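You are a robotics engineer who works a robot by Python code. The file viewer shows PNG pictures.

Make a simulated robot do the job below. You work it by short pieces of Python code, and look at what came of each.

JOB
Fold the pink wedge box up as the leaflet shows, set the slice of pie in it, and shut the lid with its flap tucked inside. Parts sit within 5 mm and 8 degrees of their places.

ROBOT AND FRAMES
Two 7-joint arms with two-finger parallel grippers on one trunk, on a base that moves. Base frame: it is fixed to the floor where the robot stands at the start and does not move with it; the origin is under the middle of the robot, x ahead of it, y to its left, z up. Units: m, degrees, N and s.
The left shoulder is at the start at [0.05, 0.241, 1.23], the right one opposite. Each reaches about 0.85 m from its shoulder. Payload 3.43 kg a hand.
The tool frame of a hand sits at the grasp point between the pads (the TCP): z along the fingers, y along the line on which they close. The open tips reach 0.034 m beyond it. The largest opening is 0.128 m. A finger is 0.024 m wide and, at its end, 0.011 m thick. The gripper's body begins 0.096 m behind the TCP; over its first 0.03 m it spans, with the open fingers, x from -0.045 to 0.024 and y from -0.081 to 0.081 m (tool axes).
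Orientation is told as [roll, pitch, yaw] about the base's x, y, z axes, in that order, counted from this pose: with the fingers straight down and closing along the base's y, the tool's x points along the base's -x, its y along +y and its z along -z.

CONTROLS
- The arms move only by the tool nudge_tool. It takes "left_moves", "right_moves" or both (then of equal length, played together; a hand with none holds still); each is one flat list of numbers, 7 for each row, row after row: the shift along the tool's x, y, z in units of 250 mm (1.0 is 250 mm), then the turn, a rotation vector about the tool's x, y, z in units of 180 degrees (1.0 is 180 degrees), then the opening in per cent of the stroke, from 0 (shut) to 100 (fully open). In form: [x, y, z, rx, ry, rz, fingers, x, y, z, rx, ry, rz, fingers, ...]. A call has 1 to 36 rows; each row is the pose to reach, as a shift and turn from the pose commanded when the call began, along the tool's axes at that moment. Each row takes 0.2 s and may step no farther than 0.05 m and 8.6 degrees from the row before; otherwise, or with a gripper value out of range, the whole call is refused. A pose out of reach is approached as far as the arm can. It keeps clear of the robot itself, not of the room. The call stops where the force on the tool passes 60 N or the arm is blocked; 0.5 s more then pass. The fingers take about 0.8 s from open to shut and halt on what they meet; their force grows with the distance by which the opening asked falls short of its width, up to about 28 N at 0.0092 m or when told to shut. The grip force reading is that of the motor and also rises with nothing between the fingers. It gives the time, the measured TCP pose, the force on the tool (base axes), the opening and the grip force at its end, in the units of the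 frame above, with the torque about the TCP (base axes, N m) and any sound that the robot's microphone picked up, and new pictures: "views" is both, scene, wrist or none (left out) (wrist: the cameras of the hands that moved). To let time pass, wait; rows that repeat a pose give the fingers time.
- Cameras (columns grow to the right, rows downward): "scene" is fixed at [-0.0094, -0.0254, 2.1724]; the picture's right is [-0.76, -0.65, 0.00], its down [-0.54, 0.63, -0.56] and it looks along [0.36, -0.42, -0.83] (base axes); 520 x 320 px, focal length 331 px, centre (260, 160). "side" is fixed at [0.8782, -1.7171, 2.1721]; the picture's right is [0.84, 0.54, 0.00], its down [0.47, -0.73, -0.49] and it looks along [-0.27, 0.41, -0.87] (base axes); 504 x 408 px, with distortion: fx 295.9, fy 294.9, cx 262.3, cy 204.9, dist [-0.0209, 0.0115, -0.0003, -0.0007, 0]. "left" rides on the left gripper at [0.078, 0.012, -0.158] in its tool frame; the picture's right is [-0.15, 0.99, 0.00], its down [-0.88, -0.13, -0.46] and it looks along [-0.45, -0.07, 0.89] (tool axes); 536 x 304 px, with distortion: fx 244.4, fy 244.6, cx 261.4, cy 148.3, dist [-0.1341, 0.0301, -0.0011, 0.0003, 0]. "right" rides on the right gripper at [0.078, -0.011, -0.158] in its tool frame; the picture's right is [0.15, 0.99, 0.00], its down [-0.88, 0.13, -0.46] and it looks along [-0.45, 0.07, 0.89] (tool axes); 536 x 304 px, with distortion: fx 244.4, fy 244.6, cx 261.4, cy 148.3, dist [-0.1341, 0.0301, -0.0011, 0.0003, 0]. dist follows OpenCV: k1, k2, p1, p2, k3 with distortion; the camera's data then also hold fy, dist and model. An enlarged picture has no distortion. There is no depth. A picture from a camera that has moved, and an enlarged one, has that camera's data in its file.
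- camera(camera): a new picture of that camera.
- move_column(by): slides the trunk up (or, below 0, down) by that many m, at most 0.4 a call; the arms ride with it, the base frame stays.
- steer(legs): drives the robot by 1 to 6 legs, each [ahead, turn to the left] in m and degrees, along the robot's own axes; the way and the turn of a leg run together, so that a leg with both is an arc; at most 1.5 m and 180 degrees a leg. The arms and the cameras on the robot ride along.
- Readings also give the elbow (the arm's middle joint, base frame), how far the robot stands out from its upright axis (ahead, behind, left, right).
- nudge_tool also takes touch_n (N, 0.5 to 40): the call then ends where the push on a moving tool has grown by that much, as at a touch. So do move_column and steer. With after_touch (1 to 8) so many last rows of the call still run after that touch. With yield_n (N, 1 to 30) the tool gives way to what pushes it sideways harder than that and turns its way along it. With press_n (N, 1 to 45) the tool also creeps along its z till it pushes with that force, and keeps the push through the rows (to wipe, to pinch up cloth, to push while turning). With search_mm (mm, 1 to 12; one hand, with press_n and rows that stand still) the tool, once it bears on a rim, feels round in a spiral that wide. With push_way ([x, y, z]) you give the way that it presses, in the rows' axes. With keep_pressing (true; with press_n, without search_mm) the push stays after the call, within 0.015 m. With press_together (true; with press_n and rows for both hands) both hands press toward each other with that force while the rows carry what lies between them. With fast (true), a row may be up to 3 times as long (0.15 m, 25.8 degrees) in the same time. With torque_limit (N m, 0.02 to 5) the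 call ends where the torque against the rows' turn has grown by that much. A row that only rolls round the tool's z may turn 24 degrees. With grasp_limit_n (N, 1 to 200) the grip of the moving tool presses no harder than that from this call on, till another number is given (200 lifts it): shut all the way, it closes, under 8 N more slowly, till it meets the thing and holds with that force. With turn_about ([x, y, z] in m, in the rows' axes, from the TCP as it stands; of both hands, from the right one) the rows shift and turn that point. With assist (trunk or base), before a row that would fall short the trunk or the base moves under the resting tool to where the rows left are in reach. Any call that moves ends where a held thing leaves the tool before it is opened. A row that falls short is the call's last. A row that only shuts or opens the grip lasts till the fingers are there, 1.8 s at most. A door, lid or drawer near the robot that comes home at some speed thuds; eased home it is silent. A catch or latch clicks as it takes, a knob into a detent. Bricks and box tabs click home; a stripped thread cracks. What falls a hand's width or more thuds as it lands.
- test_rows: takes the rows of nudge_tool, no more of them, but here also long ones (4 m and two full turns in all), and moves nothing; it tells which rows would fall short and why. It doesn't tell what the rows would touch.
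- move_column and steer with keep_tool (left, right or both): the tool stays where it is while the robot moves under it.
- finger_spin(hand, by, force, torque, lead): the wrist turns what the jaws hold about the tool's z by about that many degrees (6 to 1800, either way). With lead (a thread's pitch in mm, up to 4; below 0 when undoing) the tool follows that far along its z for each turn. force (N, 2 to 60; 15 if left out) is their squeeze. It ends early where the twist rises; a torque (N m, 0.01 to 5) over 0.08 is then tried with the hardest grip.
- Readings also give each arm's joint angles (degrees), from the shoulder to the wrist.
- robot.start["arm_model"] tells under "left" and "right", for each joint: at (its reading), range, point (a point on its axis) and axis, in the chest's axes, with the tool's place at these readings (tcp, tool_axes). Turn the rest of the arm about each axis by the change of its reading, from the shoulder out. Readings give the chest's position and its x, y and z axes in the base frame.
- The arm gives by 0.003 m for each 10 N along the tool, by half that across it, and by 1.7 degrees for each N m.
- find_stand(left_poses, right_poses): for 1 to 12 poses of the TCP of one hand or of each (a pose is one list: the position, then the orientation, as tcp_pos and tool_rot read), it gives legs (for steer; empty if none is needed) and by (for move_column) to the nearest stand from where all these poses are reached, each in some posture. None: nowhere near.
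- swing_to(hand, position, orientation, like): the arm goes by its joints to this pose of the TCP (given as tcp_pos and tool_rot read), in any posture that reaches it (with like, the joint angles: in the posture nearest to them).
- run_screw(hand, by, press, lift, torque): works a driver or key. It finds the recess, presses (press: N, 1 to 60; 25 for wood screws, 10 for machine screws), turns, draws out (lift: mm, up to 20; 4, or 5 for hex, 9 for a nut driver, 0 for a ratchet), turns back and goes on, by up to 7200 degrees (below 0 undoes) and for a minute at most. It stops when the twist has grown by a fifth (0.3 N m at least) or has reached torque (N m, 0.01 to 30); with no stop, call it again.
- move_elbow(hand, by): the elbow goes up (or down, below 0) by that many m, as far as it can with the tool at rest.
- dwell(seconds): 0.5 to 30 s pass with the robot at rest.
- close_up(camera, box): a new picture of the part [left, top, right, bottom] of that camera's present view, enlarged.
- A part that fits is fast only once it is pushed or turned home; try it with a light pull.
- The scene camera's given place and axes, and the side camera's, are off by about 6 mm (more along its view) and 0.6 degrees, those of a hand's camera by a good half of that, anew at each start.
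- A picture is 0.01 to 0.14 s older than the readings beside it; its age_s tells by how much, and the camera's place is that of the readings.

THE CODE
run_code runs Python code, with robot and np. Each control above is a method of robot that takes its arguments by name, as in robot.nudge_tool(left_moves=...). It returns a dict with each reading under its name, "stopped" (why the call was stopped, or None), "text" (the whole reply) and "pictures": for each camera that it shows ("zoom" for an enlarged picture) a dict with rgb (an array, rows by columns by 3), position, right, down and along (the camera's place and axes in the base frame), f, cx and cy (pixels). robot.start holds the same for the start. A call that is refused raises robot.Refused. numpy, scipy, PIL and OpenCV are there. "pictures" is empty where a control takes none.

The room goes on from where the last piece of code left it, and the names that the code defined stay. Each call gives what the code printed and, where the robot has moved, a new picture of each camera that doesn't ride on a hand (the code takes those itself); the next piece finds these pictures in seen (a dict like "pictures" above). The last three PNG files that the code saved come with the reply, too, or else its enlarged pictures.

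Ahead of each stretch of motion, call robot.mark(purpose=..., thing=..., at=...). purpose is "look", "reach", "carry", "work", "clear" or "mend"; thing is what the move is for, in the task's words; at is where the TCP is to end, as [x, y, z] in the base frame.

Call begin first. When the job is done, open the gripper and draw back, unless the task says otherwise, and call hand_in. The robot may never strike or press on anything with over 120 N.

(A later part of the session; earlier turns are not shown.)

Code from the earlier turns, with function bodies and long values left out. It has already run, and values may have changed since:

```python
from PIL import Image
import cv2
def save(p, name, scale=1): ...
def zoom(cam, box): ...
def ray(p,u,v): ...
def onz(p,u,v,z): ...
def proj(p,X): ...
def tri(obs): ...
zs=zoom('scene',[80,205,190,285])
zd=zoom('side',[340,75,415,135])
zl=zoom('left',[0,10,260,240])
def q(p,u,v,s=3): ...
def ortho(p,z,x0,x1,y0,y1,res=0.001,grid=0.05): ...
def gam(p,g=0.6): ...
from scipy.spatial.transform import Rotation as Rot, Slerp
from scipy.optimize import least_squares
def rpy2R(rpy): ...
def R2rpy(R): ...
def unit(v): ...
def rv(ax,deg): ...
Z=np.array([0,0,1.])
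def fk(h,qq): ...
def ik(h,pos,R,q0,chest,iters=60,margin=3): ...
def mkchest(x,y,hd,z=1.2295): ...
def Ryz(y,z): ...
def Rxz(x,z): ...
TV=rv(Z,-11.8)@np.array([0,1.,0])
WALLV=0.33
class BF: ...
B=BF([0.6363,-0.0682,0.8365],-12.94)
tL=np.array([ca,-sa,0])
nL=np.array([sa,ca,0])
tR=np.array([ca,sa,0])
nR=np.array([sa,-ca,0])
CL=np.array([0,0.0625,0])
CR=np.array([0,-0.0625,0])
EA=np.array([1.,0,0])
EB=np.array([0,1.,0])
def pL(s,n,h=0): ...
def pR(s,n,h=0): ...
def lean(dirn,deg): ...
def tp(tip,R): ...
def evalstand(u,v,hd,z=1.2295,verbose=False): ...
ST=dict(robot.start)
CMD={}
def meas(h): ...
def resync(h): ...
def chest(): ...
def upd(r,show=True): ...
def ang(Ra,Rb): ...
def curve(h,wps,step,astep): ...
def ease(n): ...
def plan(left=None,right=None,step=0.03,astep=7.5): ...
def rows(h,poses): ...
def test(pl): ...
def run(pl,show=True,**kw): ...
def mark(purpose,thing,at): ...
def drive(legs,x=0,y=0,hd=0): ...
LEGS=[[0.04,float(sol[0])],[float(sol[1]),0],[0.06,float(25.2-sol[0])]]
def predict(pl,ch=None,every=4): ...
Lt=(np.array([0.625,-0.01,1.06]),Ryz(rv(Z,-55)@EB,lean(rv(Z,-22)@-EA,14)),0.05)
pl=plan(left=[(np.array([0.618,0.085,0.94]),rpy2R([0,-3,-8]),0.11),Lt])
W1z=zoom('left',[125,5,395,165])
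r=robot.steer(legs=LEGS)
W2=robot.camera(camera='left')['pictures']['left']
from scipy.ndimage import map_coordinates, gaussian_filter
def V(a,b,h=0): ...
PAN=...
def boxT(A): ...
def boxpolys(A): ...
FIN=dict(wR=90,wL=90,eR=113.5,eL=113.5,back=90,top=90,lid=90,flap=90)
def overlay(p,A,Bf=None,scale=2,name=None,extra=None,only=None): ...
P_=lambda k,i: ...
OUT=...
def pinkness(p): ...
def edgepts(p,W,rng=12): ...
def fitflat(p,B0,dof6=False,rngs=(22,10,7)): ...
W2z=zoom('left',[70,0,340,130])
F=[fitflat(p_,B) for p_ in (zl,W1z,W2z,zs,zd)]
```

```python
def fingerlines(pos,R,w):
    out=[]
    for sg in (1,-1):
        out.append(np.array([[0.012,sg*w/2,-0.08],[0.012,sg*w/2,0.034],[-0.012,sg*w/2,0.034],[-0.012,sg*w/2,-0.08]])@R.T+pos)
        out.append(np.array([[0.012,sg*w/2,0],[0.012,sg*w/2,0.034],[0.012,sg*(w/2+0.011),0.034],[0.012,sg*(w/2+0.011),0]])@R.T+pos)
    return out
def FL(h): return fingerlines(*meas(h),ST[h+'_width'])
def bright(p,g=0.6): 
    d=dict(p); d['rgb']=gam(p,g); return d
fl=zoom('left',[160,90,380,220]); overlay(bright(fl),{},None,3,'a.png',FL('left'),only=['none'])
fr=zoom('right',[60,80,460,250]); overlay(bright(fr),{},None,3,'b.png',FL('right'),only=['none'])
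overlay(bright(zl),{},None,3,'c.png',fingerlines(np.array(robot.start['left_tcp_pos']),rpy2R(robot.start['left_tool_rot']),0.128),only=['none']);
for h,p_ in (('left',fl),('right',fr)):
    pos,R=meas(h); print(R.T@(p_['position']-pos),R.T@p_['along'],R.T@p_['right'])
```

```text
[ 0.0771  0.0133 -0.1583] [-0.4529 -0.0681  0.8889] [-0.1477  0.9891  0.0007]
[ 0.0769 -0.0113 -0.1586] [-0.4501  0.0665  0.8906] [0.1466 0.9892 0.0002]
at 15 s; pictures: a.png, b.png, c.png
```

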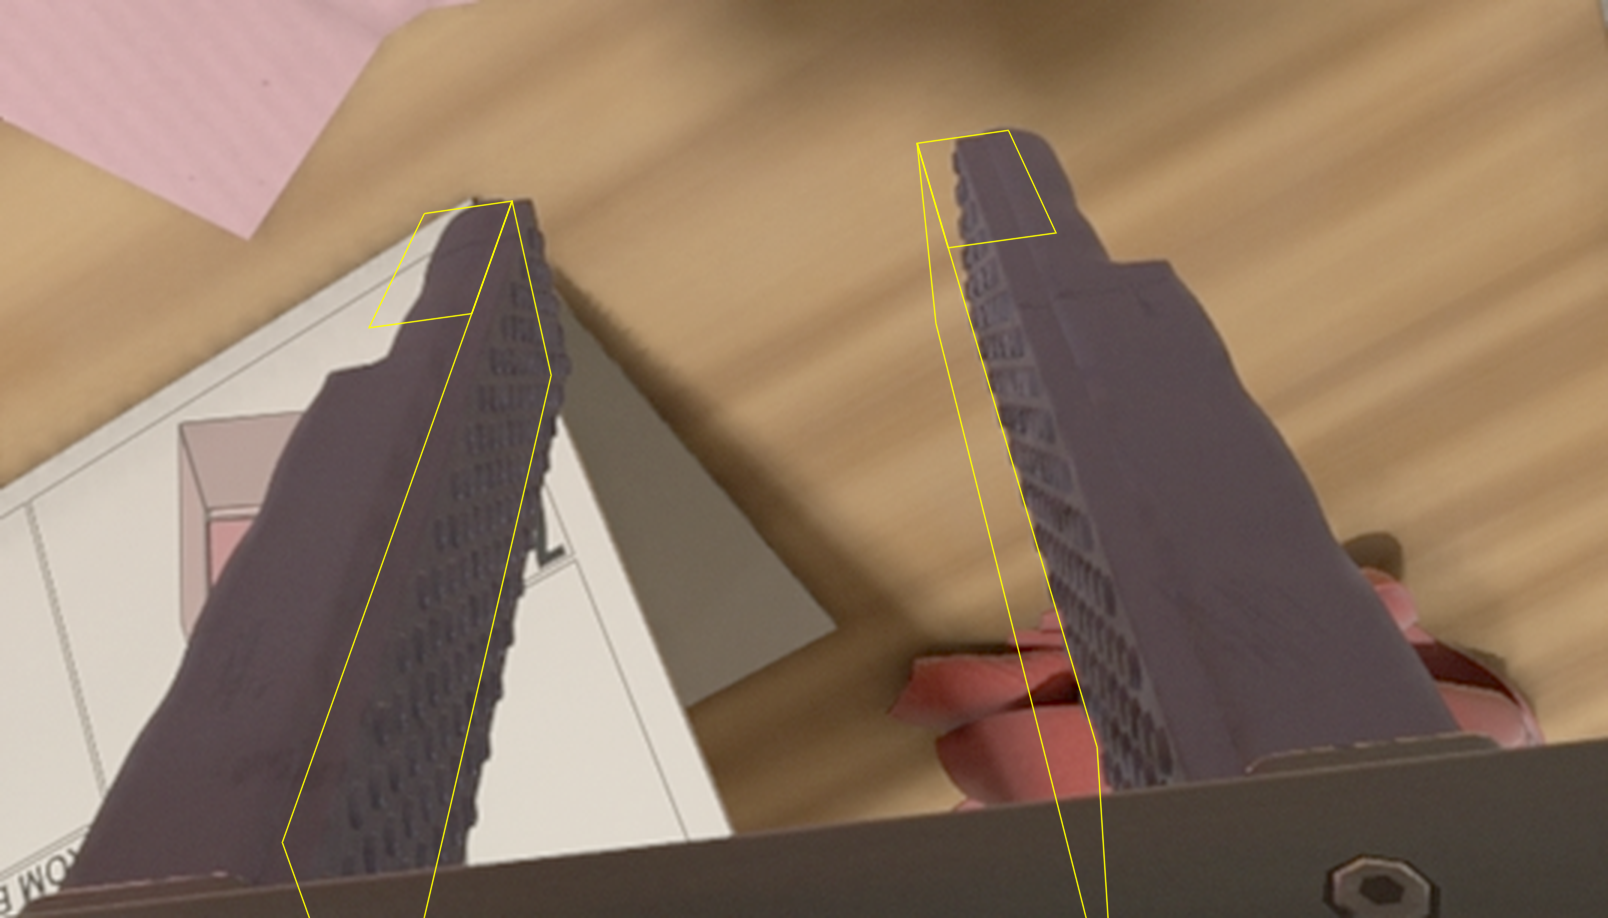

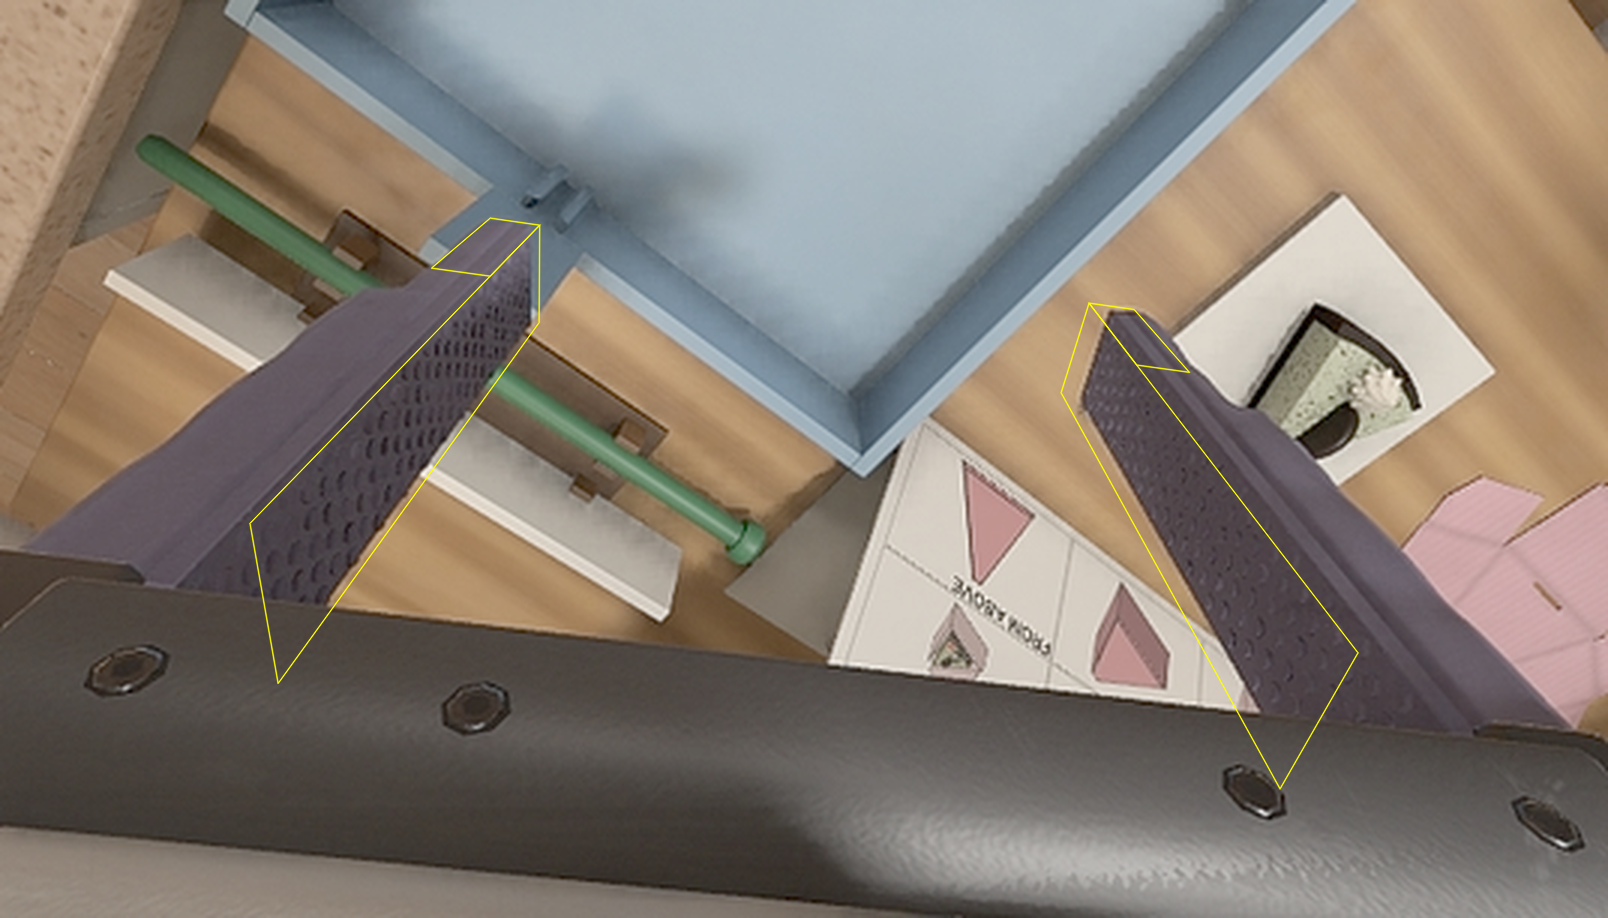

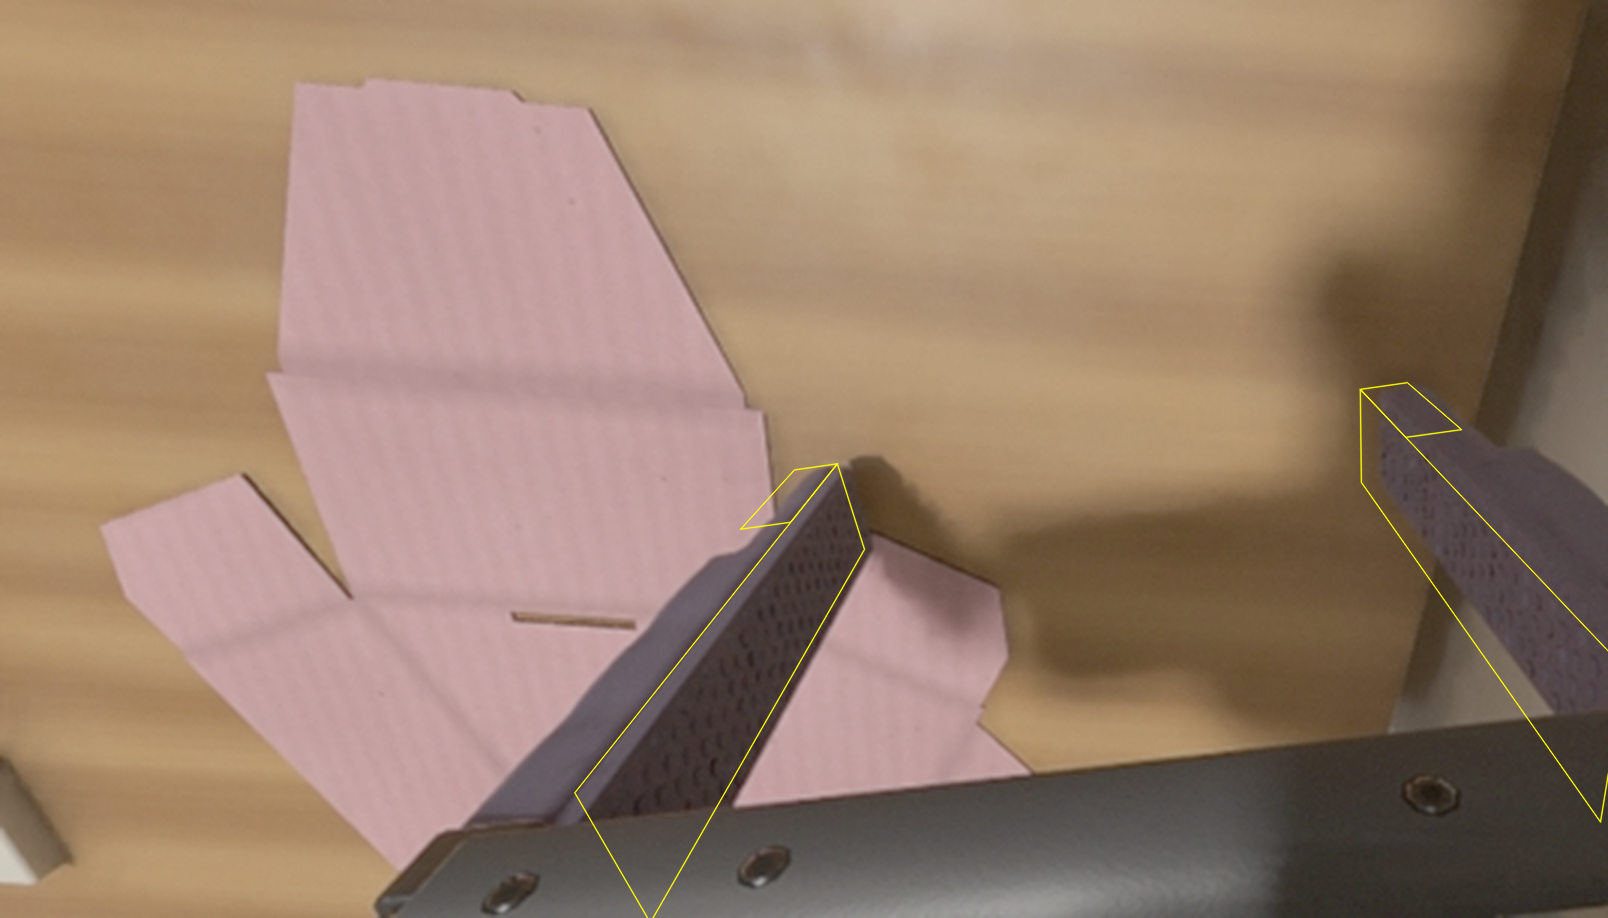

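```python
from scipy.spatial import cKDTree
B=BF([0.6341,-0.0621,0.839],-13.05)
def boxsurf(lo,hi,d=0.006):
    g=[np.linspace(l,h,max(2,int((h-l)/d)+2)) for l,h in zip(lo,hi)]
    X=np.stack(np.meshgrid(*g,indexing='ij'),-1); m=np.ones(X.shape[:3],bool); m[1:-1,1:-1,1:-1]=False
    return X[m]
def cyl(r,z0,z1,d=0.008):
    t=np.arange(0,2*np.pi,d/r); return np.vstack([np.stack([r*np.cos(t),r*np.sin(t),0*t+z],1) for z in np.arange(z0,z1+1e-6,d)])
_sp=np.random.default_rng(0).normal(size=(500,3)); _sp/=np.linalg.norm(_sp,axis=1)[:,None]
def handparts(h,w):
    sy=0.012 if h=='left' else -0.011; D={}
    f=np.vstack([boxsurf([-0.012,0,-0.002],[0.012,0.011,0.034],0.003),boxsurf([-0.012,0,-0.096],[0.012,0.017,-0.002],0.004)])+[0,w/2,0]
    D['f+']=f; D['f-']=f*[1,-1,1]
    D['body']=np.vstack([boxsurf([-0.024,-0.07,-0.155],[0.024,0.07,-0.096]),boxsurf([-0.045,-0.022,-0.16],[-0.024,0.022,-0.105]),cyl(0.043,-0.21,-0.155),_sp*0.058+[0,0,-0.236]])
    D['cam']=np.vstack([boxsurf([0.064,sy-0.018,-0.192],[0.104,sy+0.018,-0.15]),boxsurf([0.04,-0.008,-0.18],[0.07,0.008,-0.165])])
    return D
def handpts(h,pose): return {k:v@pose[1].T+pose[0] for k,v in handparts(h,pose[2]).items()}
def polyfill(poly,d=0.003):
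    poly=np.array(poly); lo=poly.min(0);hi=poly.max(0)
    G=np.stack(np.meshgrid(np.arange(lo[0],hi[0],d),np.arange(lo[1],hi[1],d)),-1).reshape(-1,2)
    c=(poly[:,:2]*1e4).astype(np.float32); G=np.array([g for g in G if cv2.pointPolygonTest(c,(float(g[0]*1e4),float(g[1]*1e4)),False)>0]).reshape(-1,2)
    E=np.vstack([np.linspace(a,b,int(np.linalg.norm(b-a)/0.002)+2) for a,b in zip(poly,np.roll(poly,-1,0))])
    return np.vstack([np.c_[G,np.zeros(len(G))],E])
FILL={k:polyfill(v[3]) for k,v in PAN.items()}
def boxpts(A):
    T=boxT(A); return {k:B.p(FILL[k]@T[k][0].T+T[k][1]) for k in PAN}
_l=[np.array([0.80,-0.120,0.838]),np.array([0.95,-0.152,1.103]),np.array([0.8645,-0.5646,1.103])]
ENV={'leaflet':np.array([_l[0]+a*(_l[1]-_l[0])+b*(_l[2]-_l[1]) for a in np.linspace(0,1,40) for b in np.linspace(0,1,50)]),
     'pie':boxsurf([0.548,-0.372,0.85],[0.65,-0.293,0.908]),
     'tray':boxsurf([0,-0.36,0],[0.36,0,0.075],0.01)@rv(Z,-11.8).T+[0.385,-0.485,0.835]}
def clear(Lp=None,Rp=None,A=None,thr=0.03):
    G={}
    if Lp: G['L']=handpts('left',Lp)
    if Rp: G['R']=handpts('right',Rp)
    oth=dict(ENV); oth.update(boxpts(A) if A is not None else {}); T={k:cKDTree(v) for k,v in oth.items()}; res={}
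    for h,parts in G.items():
        for k,v in parts.items():
            res[h+k+'-table']=v[:,2].min()-(B.O[2]-0.002); res[h+k+'-room']=WALLV-(v@TV).max()
            for o,t in T.items(): res[h+k+'-'+o]=t.query(v,distance_upper_bound=thr)[0].min()
    if len(G)==2:
        for k2,v2 in G['R'].items():
            t=cKDTree(v2)
            for k,v in G['L'].items(): res['L'+k+'-R'+k2]=t.query(v,distance_upper_bound=thr)[0].min()
    return {k:int(round(v*1000)) for k,v in res.items() if v<thr}
def clearplan(pl,A=None,thr=0.03):
    n=len(list(pl.values())[0]); best={}
    for i in range(n):
        c=clear(pl['left'][i] if 'left' in pl else CMD['left'],pl['right'][i] if 'right' in pl else CMD['right'],A[i] if isinstance(A,list) else A,thr)
        for k,v in c.items():
            if k not in best or v<best[k][0]: best[k]=(v,i)
    print(best)
def pose(pt,R,w,off=(0,0,0.034)):
    "tool point off at box point pt, with box-frame orientation R"
    Rw=B.R@R; return (B.p(pt)-Rw@np.array(off,float),Rw,w)
RH1=Rxz(-nL,lean(-nL,40)); 
def Rhold1(h): return pose(pL(0.035,-0.06,h),RH1,0.06,(0.012,0,0.034))
def Llift(n,h,ln=4,s=-0.008,w=0.05): return pose(pL(s,n,h),Ryz(nL,lean(nL,ln)),w,(0,w/2,0.034))
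mid=Rhold1(0.16); mid=(mid[0]+[-0.02,-0.12,0],mid[1],0.07)
pl=plan(left=[Llift(0.072,0.03)],right=[mid,Rhold1(0.025)],step=0.04); test(pl); predict(pl); clearplan(pl,{},0.05)
print(clear(Llift(-0.02,0.045,0,w=0.03),Rhold1(0),dict(wL=115)))
```

```text
right hand would fall short: row 16, 17, 18, 19 (row 16: joint 1, 2 at its end (1 is at the shoulder); short by 0.005 m and 0.0 degrees; another posture of the arm reaches the last pose; with assist the robot looks for a place from which the rows are in reach) 19 rows
left 3 [  71.  -10.  -32.   51.   28. -105.  -20.] [0.419 0.057 1.146] wall 0.128 err 0.0001
left 7 [  67.   -8.  -32.   53.   29. -106.  -22.] [0.41  0.068 1.124] wall 0.120 err 0.0001
left 11 [  63.   -5.  -32.   53.   30. -107.  -24.] [0.401 0.077 1.106] wall 0.113 err 0.0001
left 15 [  60.   -3.  -32.   52.   30. -107.  -26.] [0.392 0.084 1.09 ] wall 0.107 err 0.0001
left 18 [  59.   -3.  -33.   51.   31. -106.  -28.] [0.387 0.088 1.084] wall 0.105 err 0.0000
right 3 [ 33. 126. -23. 120. 125. -78.   4.] [ 0.297 -0.702  1.387] wall 0.897 err 0.0001
right 7 [  9. 121.   2. 135. 113. -55.  24.] [ 0.37  -0.687  1.39 ] wall 0.867 err 0.0000
right 11 [-28. 137.  23. 138.  69. -26.  67.] [ 0.471 -0.586  1.427] wall 0.747 err 0.0001
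right 15 [-63. 144.  44. 126.  39. -34.  86.] [ 0.566 -0.516  1.335] wall 0.659 err 0.0216
right 16 [-63. 144.  40. 124.  35. -28.  88.] [ 0.566 -0.517  1.334] wall 0.660 err 0.0570
right 17 [-63. 144.  38. 123.  33. -25.  90.] [ 0.566 -0.517  1.333] wall 0.661 err 0.0846
right 18 [-63. 144.  37. 122.  31. -23.  90.] [ 0.566 -0.517  1.333] wall 0.661 err 0.0976
{'Lf+-lid': (30, 18), 'Lf+-table': (31, 18), 'Lf+-wL': (31, 18), 'Lf+-eL': (32, 18), 'Lf--table': (35, 18), 'Lf--base': (36, 18), 'Lf--wL': (33, 18), 'Lf--eL': (33, 18), 'Lf--back': (36, 18), 'Rf+-table': (27, 18), 'Rf+-base': (32, 18), 'Rf+-back': (25, 18), 'Rf--table': (27, 18), 'Rf--base': (25, 18), 'Rf--wR': (31, 18), 'Rf+-top': (45, 18), 'Rf+-in': (48, 18), 'Rf--back': (44, 18)}
{'Lf+-wL': 1, 'Lf+-eL': 1, 'Lf+-lid': 7, 'Lf--wL': 23, 'Lf--eL': 24, 'Lf--lid': 18, 'Rf+-table': 2, 'Rf+-base': 17, 'Rf+-back': 1, 'Rf--table': 2, 'Rf--base': 1, 'Rf--wR': 16, 'Lf--Rf+': 4, 'Lbody-Rbody': 21}
at 15 s; pictures: scene, side
```

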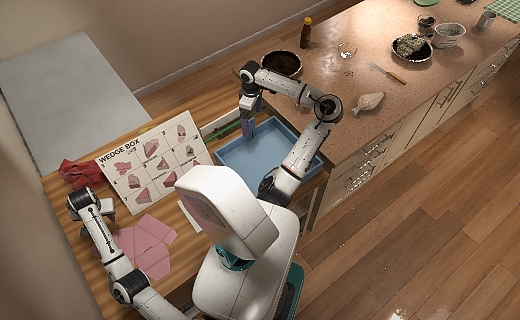

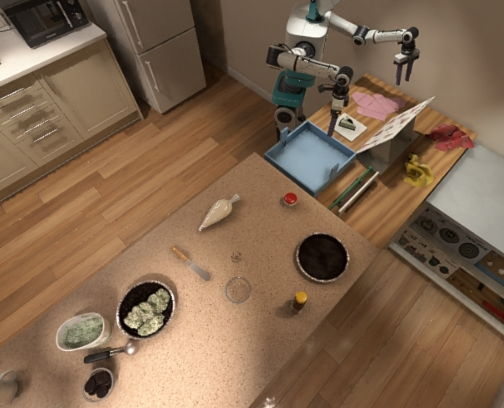

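```python
tgt=Rhold1(0.11)
qg,e,P=ik('right',tgt[0],tgt[1],[45,45,-60,110,35,-75,45],chest()); print(np.round(qg),e,P[3])
q0=np.array(ST['right_joint angles']); cp,cR=chest(); ps=[]
for s in np.linspace(0,1,11):
    p_,R_,P,_=fk('right',q0+(qg-q0)*s); ps.append((cR@p_+cp,cR@R_,0.128)); print(np.round(ps[-1][0],3),np.round(cR@P[3]+cp,3),np.round(cR@P[5]+cp,3))
clearplan({'right':ps},{},0.1)
```

```text
[ 53.  30. -62. 117.  39. -78.  39.] 0.00010803475918792432 [ 0.5463 -0.4886  1.0717]
[ 0.588 -0.667  1.164] [ 0.289 -0.699  1.394] [ 0.588 -0.666  1.4  ]
[ 0.606 -0.656  1.108] [ 0.317 -0.718  1.353] [ 0.612 -0.658  1.344]
[ 0.626 -0.632  1.056] [ 0.348 -0.729  1.31 ] [ 0.633 -0.634  1.292]
[ 0.645 -0.594  1.009] [ 0.379 -0.729  1.266] [ 0.649 -0.597  1.245]
[ 0.664 -0.544  0.97 ] [ 0.411 -0.718  1.225] [ 0.66  -0.55   1.206]
[ 0.679 -0.482  0.941] [ 0.442 -0.699  1.186] [ 0.663 -0.494  1.176]
[ 0.689 -0.41   0.923] [ 0.472 -0.67   1.151] [ 0.657 -0.433  1.155]
[ 0.692 -0.331  0.918] [ 0.498 -0.633  1.122] [ 0.643 -0.371  1.145]
[ 0.685 -0.247  0.926] [ 0.52  -0.59   1.099] [ 0.618 -0.309  1.144]
[ 0.666 -0.162  0.948] [ 0.536 -0.541  1.082] [ 0.585 -0.252  1.15 ]
[ 0.633 -0.081  0.983] [ 0.546 -0.489  1.072] [ 0.543 -0.202  1.164]
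{'Rf+-tray': (49, 4), 'Rf--tray': (3, 5), 'Rf+-table': (44, 7), 'Rf--table': (45, 7), 'Rf--leaflet': (11, 6), 'Rf+-pie': (1, 6), 'Rbody-leaflet': (85, 6), 'Rf+-wR': (51, 8), 'Rf+-eR': (51, 8), 'Rf--pie': (73, 8), 'Rbody-pie': (95, 7), 'Rf+-base': (73, 9), 'Rf+-back': (73, 9), 'Rf+-top': (93, 9), 'Rf+-in': (95, 9), 'Rf--wR': (79, 9), 'Lf--Rf-': (77, 10), 'Lbody-Rbody': (81, 10)}
at 15 s; pictures: none, as the robot has not moved
```

```python
w1=(np.array([0.72,-0.50,1.04]),rpy2R([0,0,25]),0.1); w2=(np.array([0.71,-0.25,0.99]),Rxz(B.d(-nL),lean(B.d(-nL),8)),0.07)
pl=plan(left=[Llift(0.072,0.03)],right=[w1,w2,Rhold1(0.025)],step=0.04); test(pl); predict({'right':pl['right']},every=2); clearplan(pl,{},0.06)
tg=(np.array([0.68,-0.25,1.11]),Rxz(B.d(-nL),lean(B.d(-nL),20)),0.128)
qg,e,P=ik('right',tg[0],tg[1],[70,55,-65,110,70,-85,45],chest()); print(np.round(qg),e,P[3])
for s in np.linspace(0,1,6):
    p_,R_,P,_=fk('right',q0+(qg-q0)*s); print(np.round(cR@p_+cp,3),np.round(cR@P[3]+cp,3))
```

```text
right hand would fall short: row 17, 18, 19, 20 (row 17: joint 1, 2 at its end (1 is at the shoulder); short by 0.036 m and 5.0 degrees; another posture of the arm reaches the last pose; with assist the robot looks for a place from which the rows are in reach) 20 rows
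right 1 [ 24. 123. -26. 100. 119. -86.  -6.] [ 0.329 -0.701  1.384] wall 0.889 err 0.0001
right 3 [  0. 116.  -6.  97. 115. -82.   1.] [ 0.397 -0.693  1.362] wall 0.867 err 0.0000
right 5 [-23. 120.  10.  94. 117. -73.   4.] [ 0.45  -0.659  1.368] wall 0.823 err 0.0001
right 7 [-34. 126.  17.  97. 119. -66.   8.] [ 0.48  -0.627  1.376] wall 0.786 err 0.0000
right 9 [-41. 133.  24.  99. 120. -59.   9.] [ 0.507 -0.59   1.382] wall 0.743 err 0.0000
right 11 [-48. 142.  31.  99. 121. -53.   9.] [ 0.533 -0.54   1.384] wall 0.689 err 0.0000
right 13 [-61. 144.  47.  97. 110. -55.  15.] [ 0.562 -0.517  1.344] wall 0.661 err 0.0000
right 14 [-63. 144.  48. 102. 101. -47.  24.] [ 0.565 -0.515  1.336] wall 0.659 err 0.0046
right 15 [-63. 144.  46. 108.  90. -38.  35.] [ 0.566 -0.516  1.335] wall 0.659 err 0.0181
right 16 [-63. 144.  43. 114.  74. -30.  51.] [ 0.566 -0.516  1.335] wall 0.660 err 0.0375
right 17 [-63. 144.  40. 118.  53. -25.  70.] [ 0.566 -0.517  1.334] wall 0.660 err 0.0633
right 18 [-63. 144.  38. 121.  38. -24.  84.] [ 0.566 -0.517  1.333] wall 0.661 err 0.0861
right 19 [-63. 144.  37. 122.  31. -23.  90.] [ 0.566 -0.517  1.333] wall 0.661 err 0.0976
{'Rf--leaflet': (45, 7), 'Lf+-table': (31, 19), 'Lf+-wL': (31, 19), 'Lf+-eL': (32, 19), 'Lf+-lid': (30, 19), 'Lf--wL': (33, 19), 'Lf--eL': (33, 19), 'Lf--table': (35, 19), 'Lf--base': (36, 19), 'Lf--back': (36, 19), 'Lf--lid': (54, 19), 'Rf+-table': (27, 19), 'Rf+-base': (32, 19), 'Rf+-wR': (57, 17), 'Rf+-back': (25, 19), 'Rf--table': (27, 19), 'Rf--base': (25, 19), 'Rf--wR': (31, 19), 'Rf+-top': (45, 19), 'Rf+-in': (48, 19), 'Rf--back': (44, 19), 'Lf--Rf+': (53, 19), 'Rf+-wL': (58, 19), 'Rf+-eL': (59, 19), 'Rf--wL': (58, 19)}
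[ 82.  51. -60. 110.  85. -95.  23.] 6.273156365261984e-06 [ 0.5587 -0.5798  1.21  ]
[ 0.588 -0.667  1.164] [ 0.289 -0.699  1.394]
[ 0.612 -0.625  1.104] [ 0.324 -0.729  1.321]
[ 0.644 -0.552  1.065] [ 0.378 -0.73   1.257]
[ 0.672 -0.458  1.055] [ 0.442 -0.702  1.214]
[ 0.687 -0.354  1.072] [ 0.507 -0.65   1.198]
[ 0.68 -0.25  1.11] [ 0.559 -0.58   1.21 ]
at 15 s; pictures: scene, side
```

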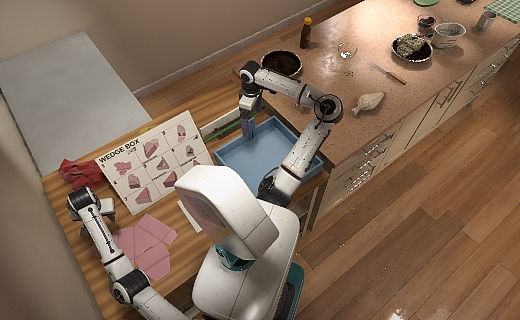

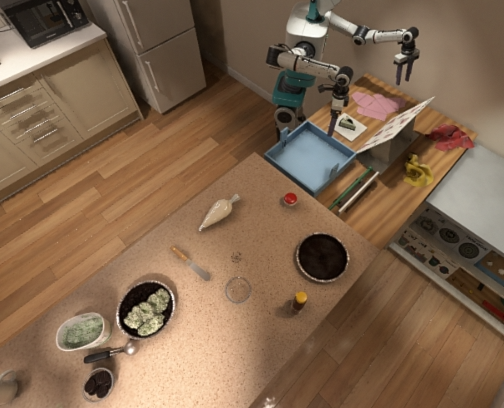

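```python
tg=(np.array([0.66,-0.26,1.10]),Rxz(B.d(-nL),lean(B.d(-nL),18)),0.128)
qg,e,P=ik('right',tg[0],tg[1],[75,50,-62,112,75,-92,30],chest()); print(np.round(qg),e,P[3])
mark('reach','pink wedge box',tg[0])
r=robot.swing_to(hand='right',position=tg[0].tolist(),orientation=R2rpy(tg[1]).tolist(),like=[float(x) for x in qg])
CMD['right']=tg; upd(r)
W3=robot.camera(camera='right')['pictures']['right']; overlay(W3,{},None,3,'a.png');
```

```text
[ 79.  52. -58. 114.  85. -98.  25.] 6.417365619358192e-05 [ 0.5545 -0.5862  1.2021]
>> stops so far: 1
l tip(box mm) [109.7  66.8 188.2] err [0.  0.  0.1] F(box) [-0.5 -1.3 -1.1] M [-0.01 -0.02 -0.03] w 0.0498 0.0 q [  74.  -12.  -32.   48.   27. -104.  -20.] elb [0.43 0.05 1.17]
r tip(box mm) [  73.4 -177.   227.6] err [-0.7  0.6 -1. ] F(box) [0.3 0.4 0.2] M [-0.03 -0.01  0.  ] w 0.128 0.0 q [ 79.  52. -58. 115.  85. -98.  26.] elb [ 0.56 -0.58  1.2 ]
t 18.0 elbow-wall 0.136 chest z 1.2303 stopped None
at 18 s; pictures: scene, side, a.png
```

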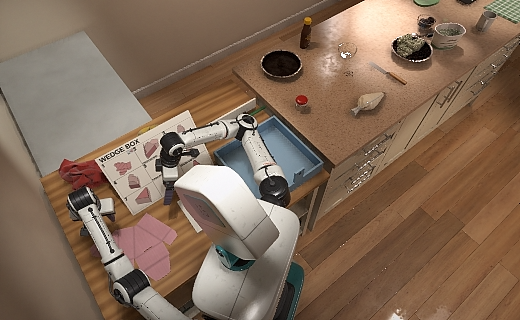

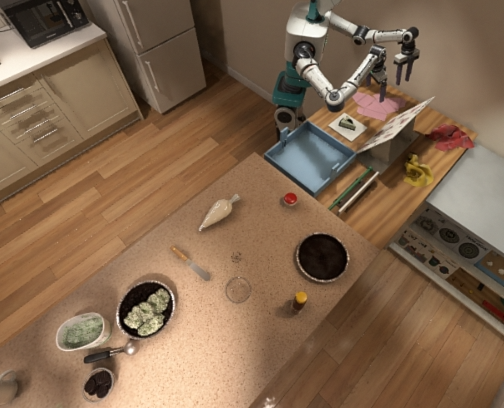

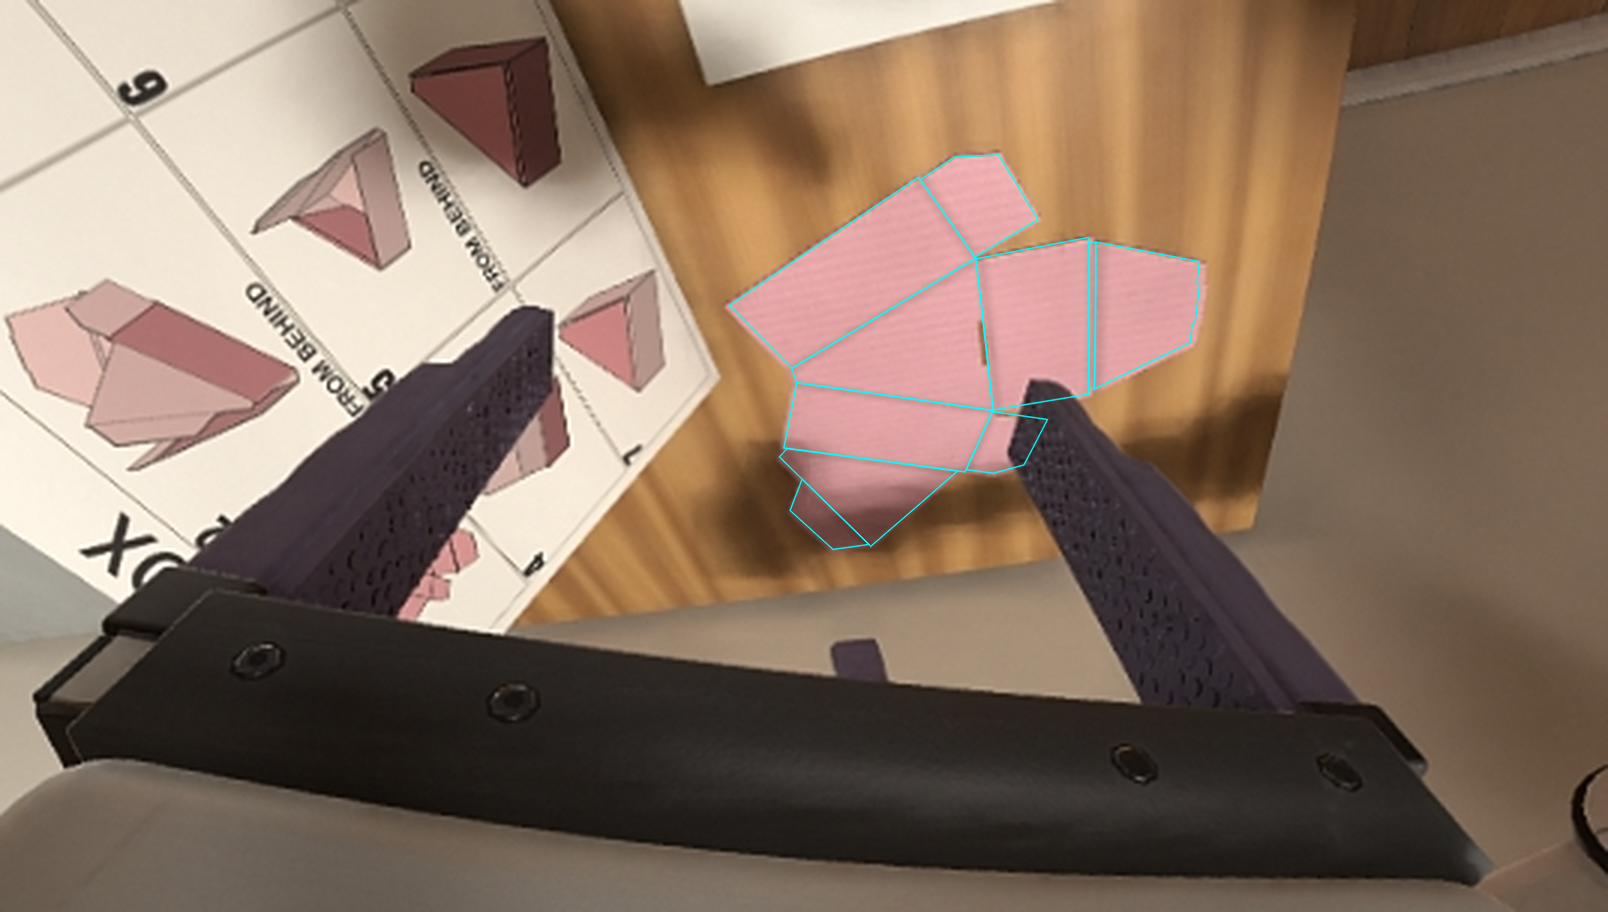

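```python
W3z=zoom('right',[230,40,415,195]); fitflat(W3z,B)
def Rhold1(h): return pose(pL(0.037,-0.064,h),RH1,0.056,(0.012,0,0.034))
pl=plan(left=[Llift(0.071,0.012)],right=[Rhold1(0.012)],step=0.035); test(pl); clearplan(pl,{},0.02)
mark('reach','pink wedge box',pl['left'][-1][0])
r=run(pl)
W4=zoom('left',[60,0,440,215]); W5=zoom('right',[70,0,480,230])
f4=fitflat(W4,B); f5=fitflat(W5,B)
overlay(bright(W4,0.8),{},f4[0],3,'a.png',FL('left')); overlay(W5,{},f5[0],3,'b.png',FL('left')+FL('right'));
```

```text
n 110 rms 0.41 O [ 0.6327 -0.0673  0.8493] yaw -13.11 tilt [0. 0.]
every row is in reach 10 rows
{'Lf+-lid': (13, 9), 'Lf+-table': (13, 9), 'Lf+-wL': (14, 9), 'Lf+-eL': (15, 9), 'Lf--table': (17, 9), 'Lf--base': (19, 9), 'Lf--wL': (16, 9), 'Lf--eL': (15, 9), 'Lf--back': (19, 9), 'Rf+-table': (14, 9), 'Rf+-back': (12, 9), 'Rf--table': (14, 9), 'Rf--base': (12, 9), 'Rf--wR': (20, 9)}
>> left joints allow a turn about the tool's z of: [150.0, -170.0]
>> right joints allow a turn about the tool's z of: [180.0, -290.0]
>> stops so far: 1
l tip(box mm) [ 11.1 106.9  12.3] err [-0.2 -0.9 -1.5] F(box) [-0.5  0.3 -0.4] M [ 0.   -0.02 -0.02] w 0.0498 0.0 q [  57.   -3.  -33.   50.   30. -104.  -28.] elb [0.38 0.08 1.08]
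r tip(box mm) [11.  -1.  19.9] err [-0.8  1.7  0.1] F(box) [ 0.6 -0.2  0. ] M [-0.06  0.02 -0.02] w 0.0561 0.1 q [ 51.  33. -76. 110.  29. -62.  45.] elb [ 0.54 -0.51  1.06]
t 20.4 elbow-wall 0.108 chest z 1.2293 stopped None
n 51 rms 0.34 O [ 0.6352 -0.0603  0.8428] yaw -13.08 tilt [0. 0.]
n 77 rms 0.38 O [ 0.6289 -0.0689  0.8463] yaw -13.34 tilt [0. 0.]
at 20 s; pictures: scene, side, a.png, b.png
```

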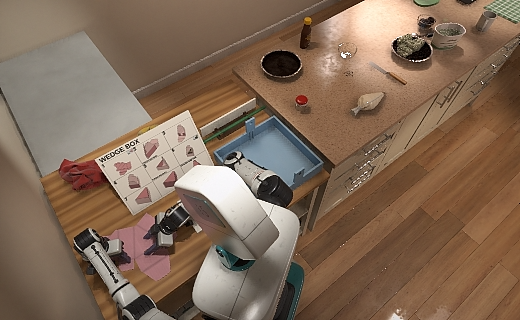

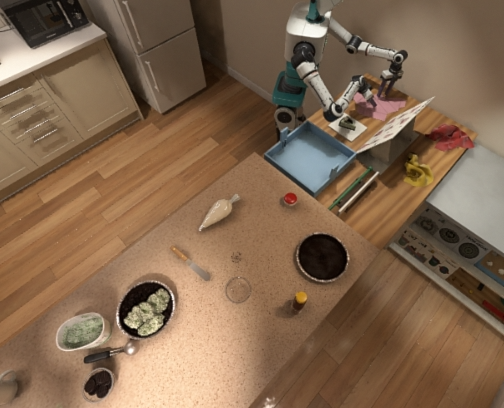

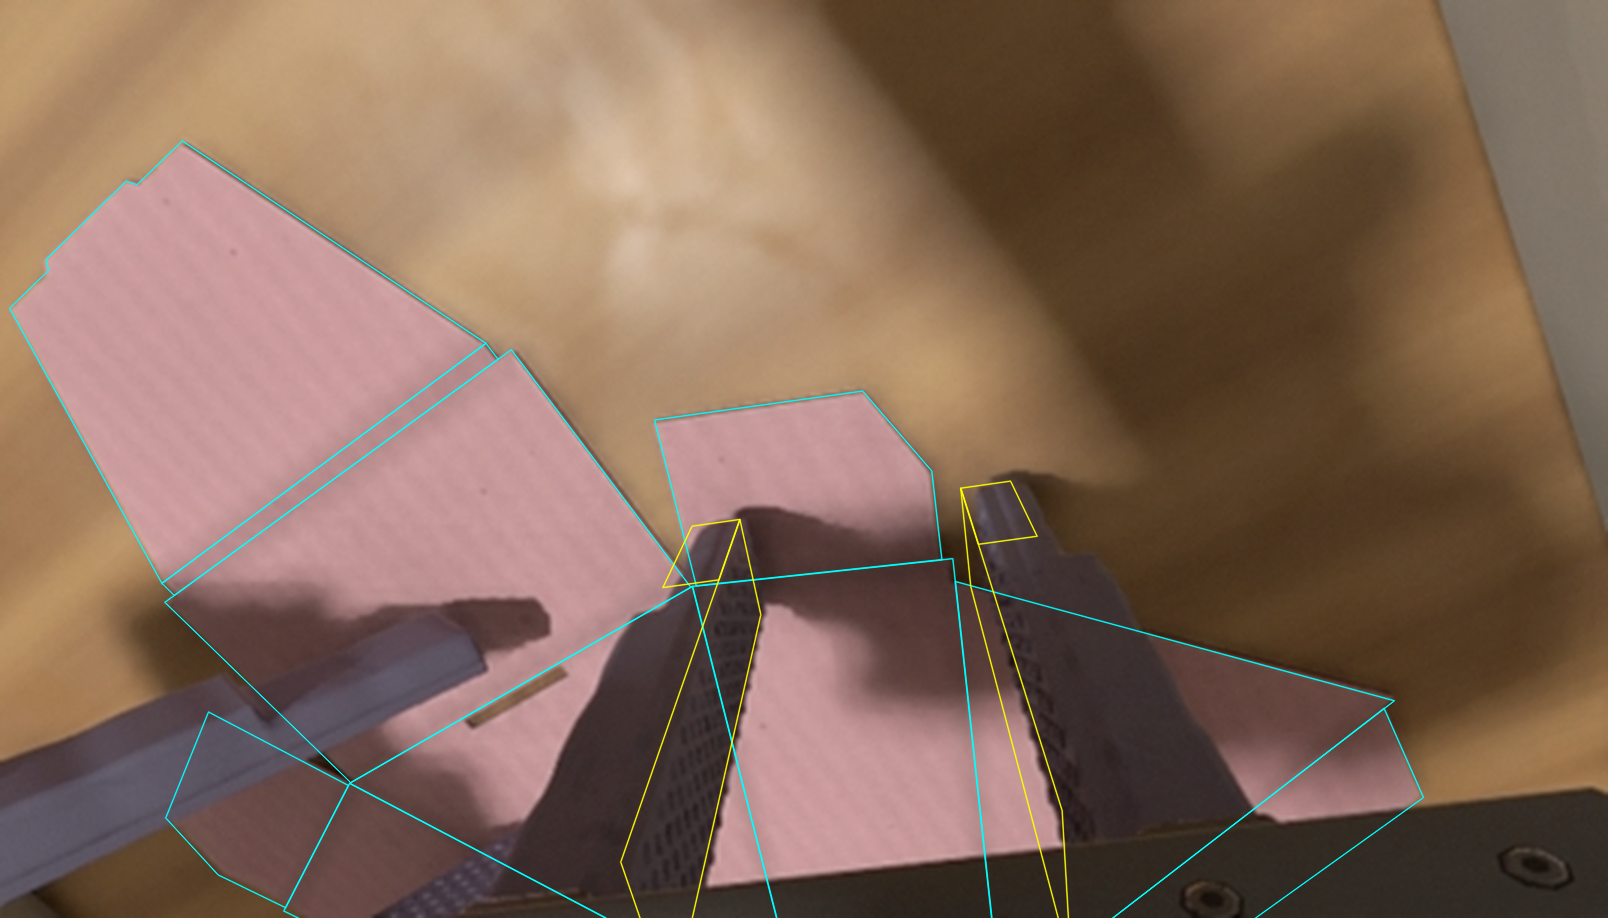

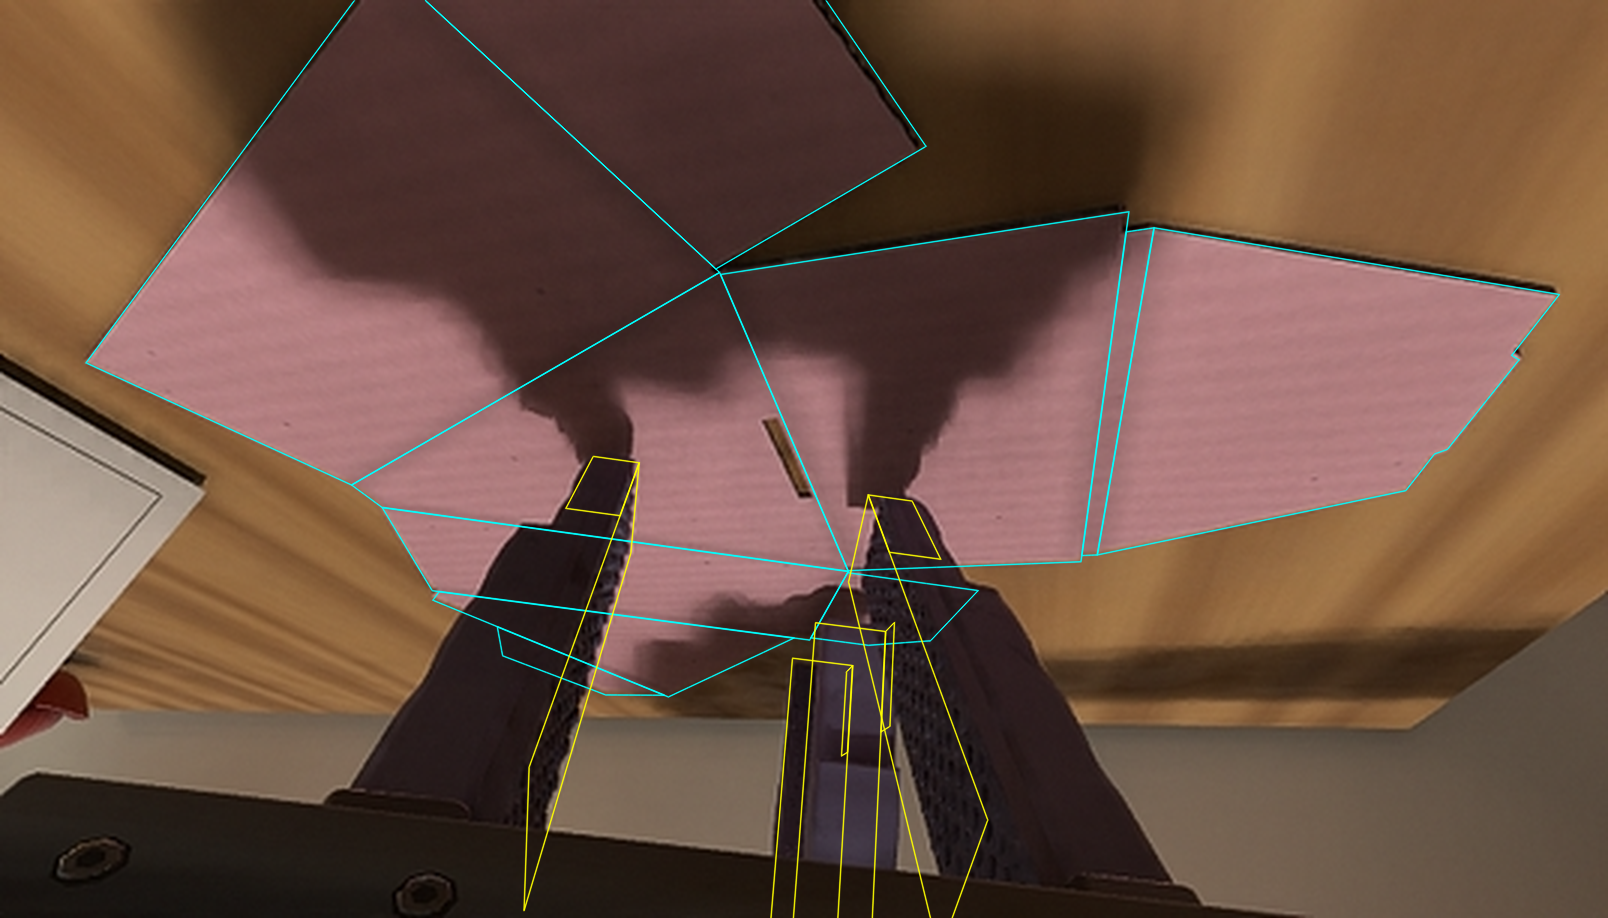

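```python
def shift(h,d,n,w=None):
    p0,R_,w0=CMD[h]; return {h:[(p0+np.array(d)*(i+1)/n,R_,w0 if w is None else w) for i in range(n)]}
def tool_dir(h,d): return [float(x) for x in CMD[h][1].T@unit(d)]
def toolpt(h,off): 
    p_,R_=meas(h); return p_+R_@np.array(off)
mark('work','pink wedge box',Rhold1(0.0)[0])
r=run(shift('right',[0,0,-0.02],10),touch_n=2.5)
print(toolpt('right',(0.012,0.03,0.034)),toolpt('right',(0.012,-0.03,0.034)))
r=run(shift('right',[0,0,0],4),press_n=9,push_way=tool_dir('right',-Z),keep_pressing=True)
print(toolpt('right',(0.012,0.03,0.034)),toolpt('right',(0.012,-0.03,0.034)))
```

```text
>> right joints allow a turn about the tool's z of: [180.0, -290.0]
>> stops so far: 1
>> stopped in row 7 (right hand): the force on the tool changed by as much as was asked; the commanded pose now lies on the row's line, as far along as the tool got
l tip(box mm) [ 12.2 107.3  13.8] err [ 1.  -0.7  0. ] F(box) [-0.1  0.1 -0.4] M [-0.01  0.01 -0.01] w 0.0498 0.1 q [  58.   -3.  -33.   50.   30. -104.  -28.] elb [0.38 0.08 1.08]
r tip(box mm) [12.8 -2.8 11.6] err [0. 0. 0.] F(box) [ 0.2 -0.3  0.6] M [ 0.   -0.02  0.  ] w 0.0561 0.1 q [ 50.  33. -76. 110.  28. -61.  45.] elb [ 0.53 -0.51  1.06]
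t 22.2 elbow-wall 0.109 chest z 1.2292 stopped stopped in row 7 (right hand): the force on the tool changed by as much as was asked; the commanded pose now lies on the row's line, as far along as the tool got
[ 0.6164 -0.0572  0.8428] [ 0.6646 -0.093   0.8429]
>> right joints allow a turn about the tool's z of: [180.0, -290.0]
>> stops so far: 1
l tip(box mm) [ 11.9 107.2  14.2] err [ 0.6 -0.9  0.4] F(box) [-0.7 -0.2 -0.4] M [0.   0.   0.03] w 0.0498 0.1 q [  58.   -3.  -33.   50.   30. -104.  -28.] elb [0.38 0.08 1.08]
r tip(box mm) [12.8 -2.5 11.4] err [0. 0. 0.] F(box) [-0.8 -3.2  9.8] M [-0.01 -0.02  0.02] w 0.0561 0.0 q [ 49.  33. -76. 110.  28. -61.  45.] elb [ 0.53 -0.51  1.06]
t 23.1 elbow-wall 0.109 chest z 1.2279 stopped None
[ 0.6165 -0.0569  0.8425] [ 0.6647 -0.0927  0.8427]
at 23 s; pictures: scene, side
```

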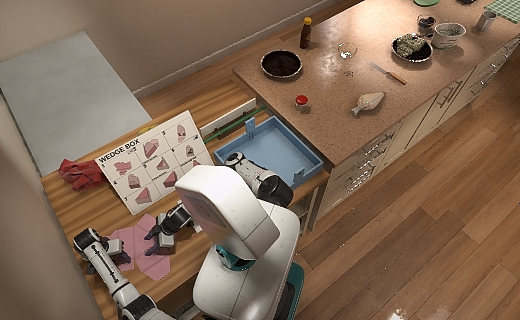

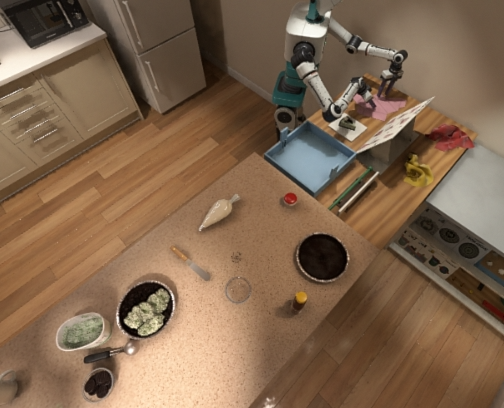

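```python
def corr(p,c):
    M=np.stack([p['right'],p['down'],p['along']],1); d=dict(p)
    d['position']=np.array(p['position'])+M@c[:3]; M2=M@Rot.from_rotvec(c[3:]).as_matrix()
    d['right'],d['down'],d['along']=M2.T; return d
def toolcam(p,h):
    sg=1 if h=='left' else -1; d=dict(p)
    al_=unit([-0.4515,-0.0672*sg,0.8897]); r_=np.array([-0.1472*sg,0.9891,0]); r_=unit(r_-al_*(r_@al_))
    d.update(position=np.array([0.0777,0.0122 if sg>0 else -0.0112,-0.1582]),along=al_,right=r_,down=np.cross(al_,r_)); return d
FO={'left':[(toolcam(fl,'left'),[0.012,-0.026,0.034],(532,200)),(toolcam(fl,'left'),[0.012,0.026,0.034],(953,140)),(toolcam(zl,'left'),[0.012,-0.065,0.034],(848,466)),(toolcam(zl,'left'),[0.012,0.065,0.034],(1382,395)),(toolcam(zl,'left'),[-0.012,0.065,0.034],(1382,484))],
'right':[(toolcam(fr,'right'),[0.012,-0.065,0.034],(531,226)),(toolcam(fr,'right'),[0.012,0.065,0.034],(1108,313)),(toolcam(fr,'right'),[-0.012,0.065,0.034],(1082,408)),(toolcam(W5,'right'),[0.012,-0.029,0.034],(636,463)),(toolcam(W5,'right'),[0.012,0.029,0.034],(879,498))]}
f3=fitflat(W3z,B)
DATA={'left':[F[2][1],f4[1]],'right':[f3[1],f5[1]]}; PRE=[F[0][1],F[1][1]]
def res(x):
    Bx=BF([x[0],x[1],0.843],x[2]*100); sc=1+x[3]; out=[[(x[3]-0.0)/0.004]]
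    Bp=BF([x[0]+x[16],x[1]+x[17],0.843],x[2]*100+x[18]*100); out.append(x[16:19]/0.004)
    for h,c in (('left',x[4:10]),('right',x[10:16])):
        out+= [c[:3]/0.004,c[3:]/np.radians(0.35)]
        for BB,DD in ((Bx,DATA[h]),(Bp,PRE if h=='left' else [])):
          for p_,X,U,N in DD:
            out.append(((proj(corr(p_,c),BB.p(X*sc))-U)*N).sum(1)/2.5)
        for p_,X,uv in FO[h]: out.append((proj(corr(p_,c),X)[0]-q(p_,*uv)[1:])/p_['f']*400)
    return np.concatenate(out)
s=least_squares(res,np.r_[B.O[:2],B.yaw/100,np.zeros(16)],x_scale=0.001); x=s.x
print(x[:4],x[4:7],np.degrees(x[7:10]),x[10:13],np.degrees(x[13:16]),x[16:],np.sqrt(np.mean(s.fun**2)))
Bold=B; B=BF([x[0],x[1],0.843],x[2]*100); CC={'left':x[4:10],'right':x[10:16]}
for nm,(p_,X,U,N) in (('scene',F[3][1]),('side',F[4][1])):
    s=least_squares(lambda c: np.r_[((proj(corr(p_,c),B.p(X*(1+x[3])))-U)*N).sum(1),c[:3]/0.007,c[3:]/0.01],np.zeros(6),x_scale=0.001); CC[nm]=s.x; print(nm,s.x)
def cz(cam,box): return corr(zoom(cam,box),CC[cam])
def cam(c): return corr(robot.camera(camera=c)['pictures'][c],CC[c])
def look(c,centre=(0.04,0,0.05),rad=0.13):
    p_=cam(c); X=B.p(centre); uv=proj(p_,X)[0]; r_=rad*p_['f']/((X-p_['position'])@p_['along']); H_,W_=p_['rgb'].shape[:2]
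    bx=[max(0,uv[0]-r_),max(0,uv[1]-r_),min(W_,uv[0]+r_),min(H_,uv[1]+r_)]
    if bx[2]-bx[0]<10 or bx[3]-bx[1]<10 or bx[3]-bx[1]>0.85*H_: return p_
    return cz(c,[int(v) for v in bx])
def snL(X): v=B.inv(X)-CL; return np.round(1000*np.array([v@tL,v@nL,v[2]]),1)
def snR(X): v=B.inv(X)-CR; return np.round(1000*np.array([v@tR,v@nR,v[2]]),1)
print(snL(toolpt('left',(0,0.025,0.034))))
```

```text
n 110 rms 0.41 O [ 0.6327 -0.0673  0.8493] yaw -13.11 tilt [0. 0.]
[ 0.6349 -0.0642 -0.1257  0.0017] [-0.0029  0.0004 -0.0004] [-0.2443  0.111  -0.4327] [-0.0029 -0.0017  0.0078] [-0.0651  0.3521 -0.2361] [ 0.0006 -0.0007 -0.002 ] 0.37240617047065433
scene [ 0.0019 -0.0131  0.0026 -0.0076 -0.0073 -0.0048]
side [-0.0007 -0.0011  0.0033  0.0014  0.001  -0.0049]
[-7.6 72.2  8.4]
at 23 s; pictures: none, as the robot has not moved
```

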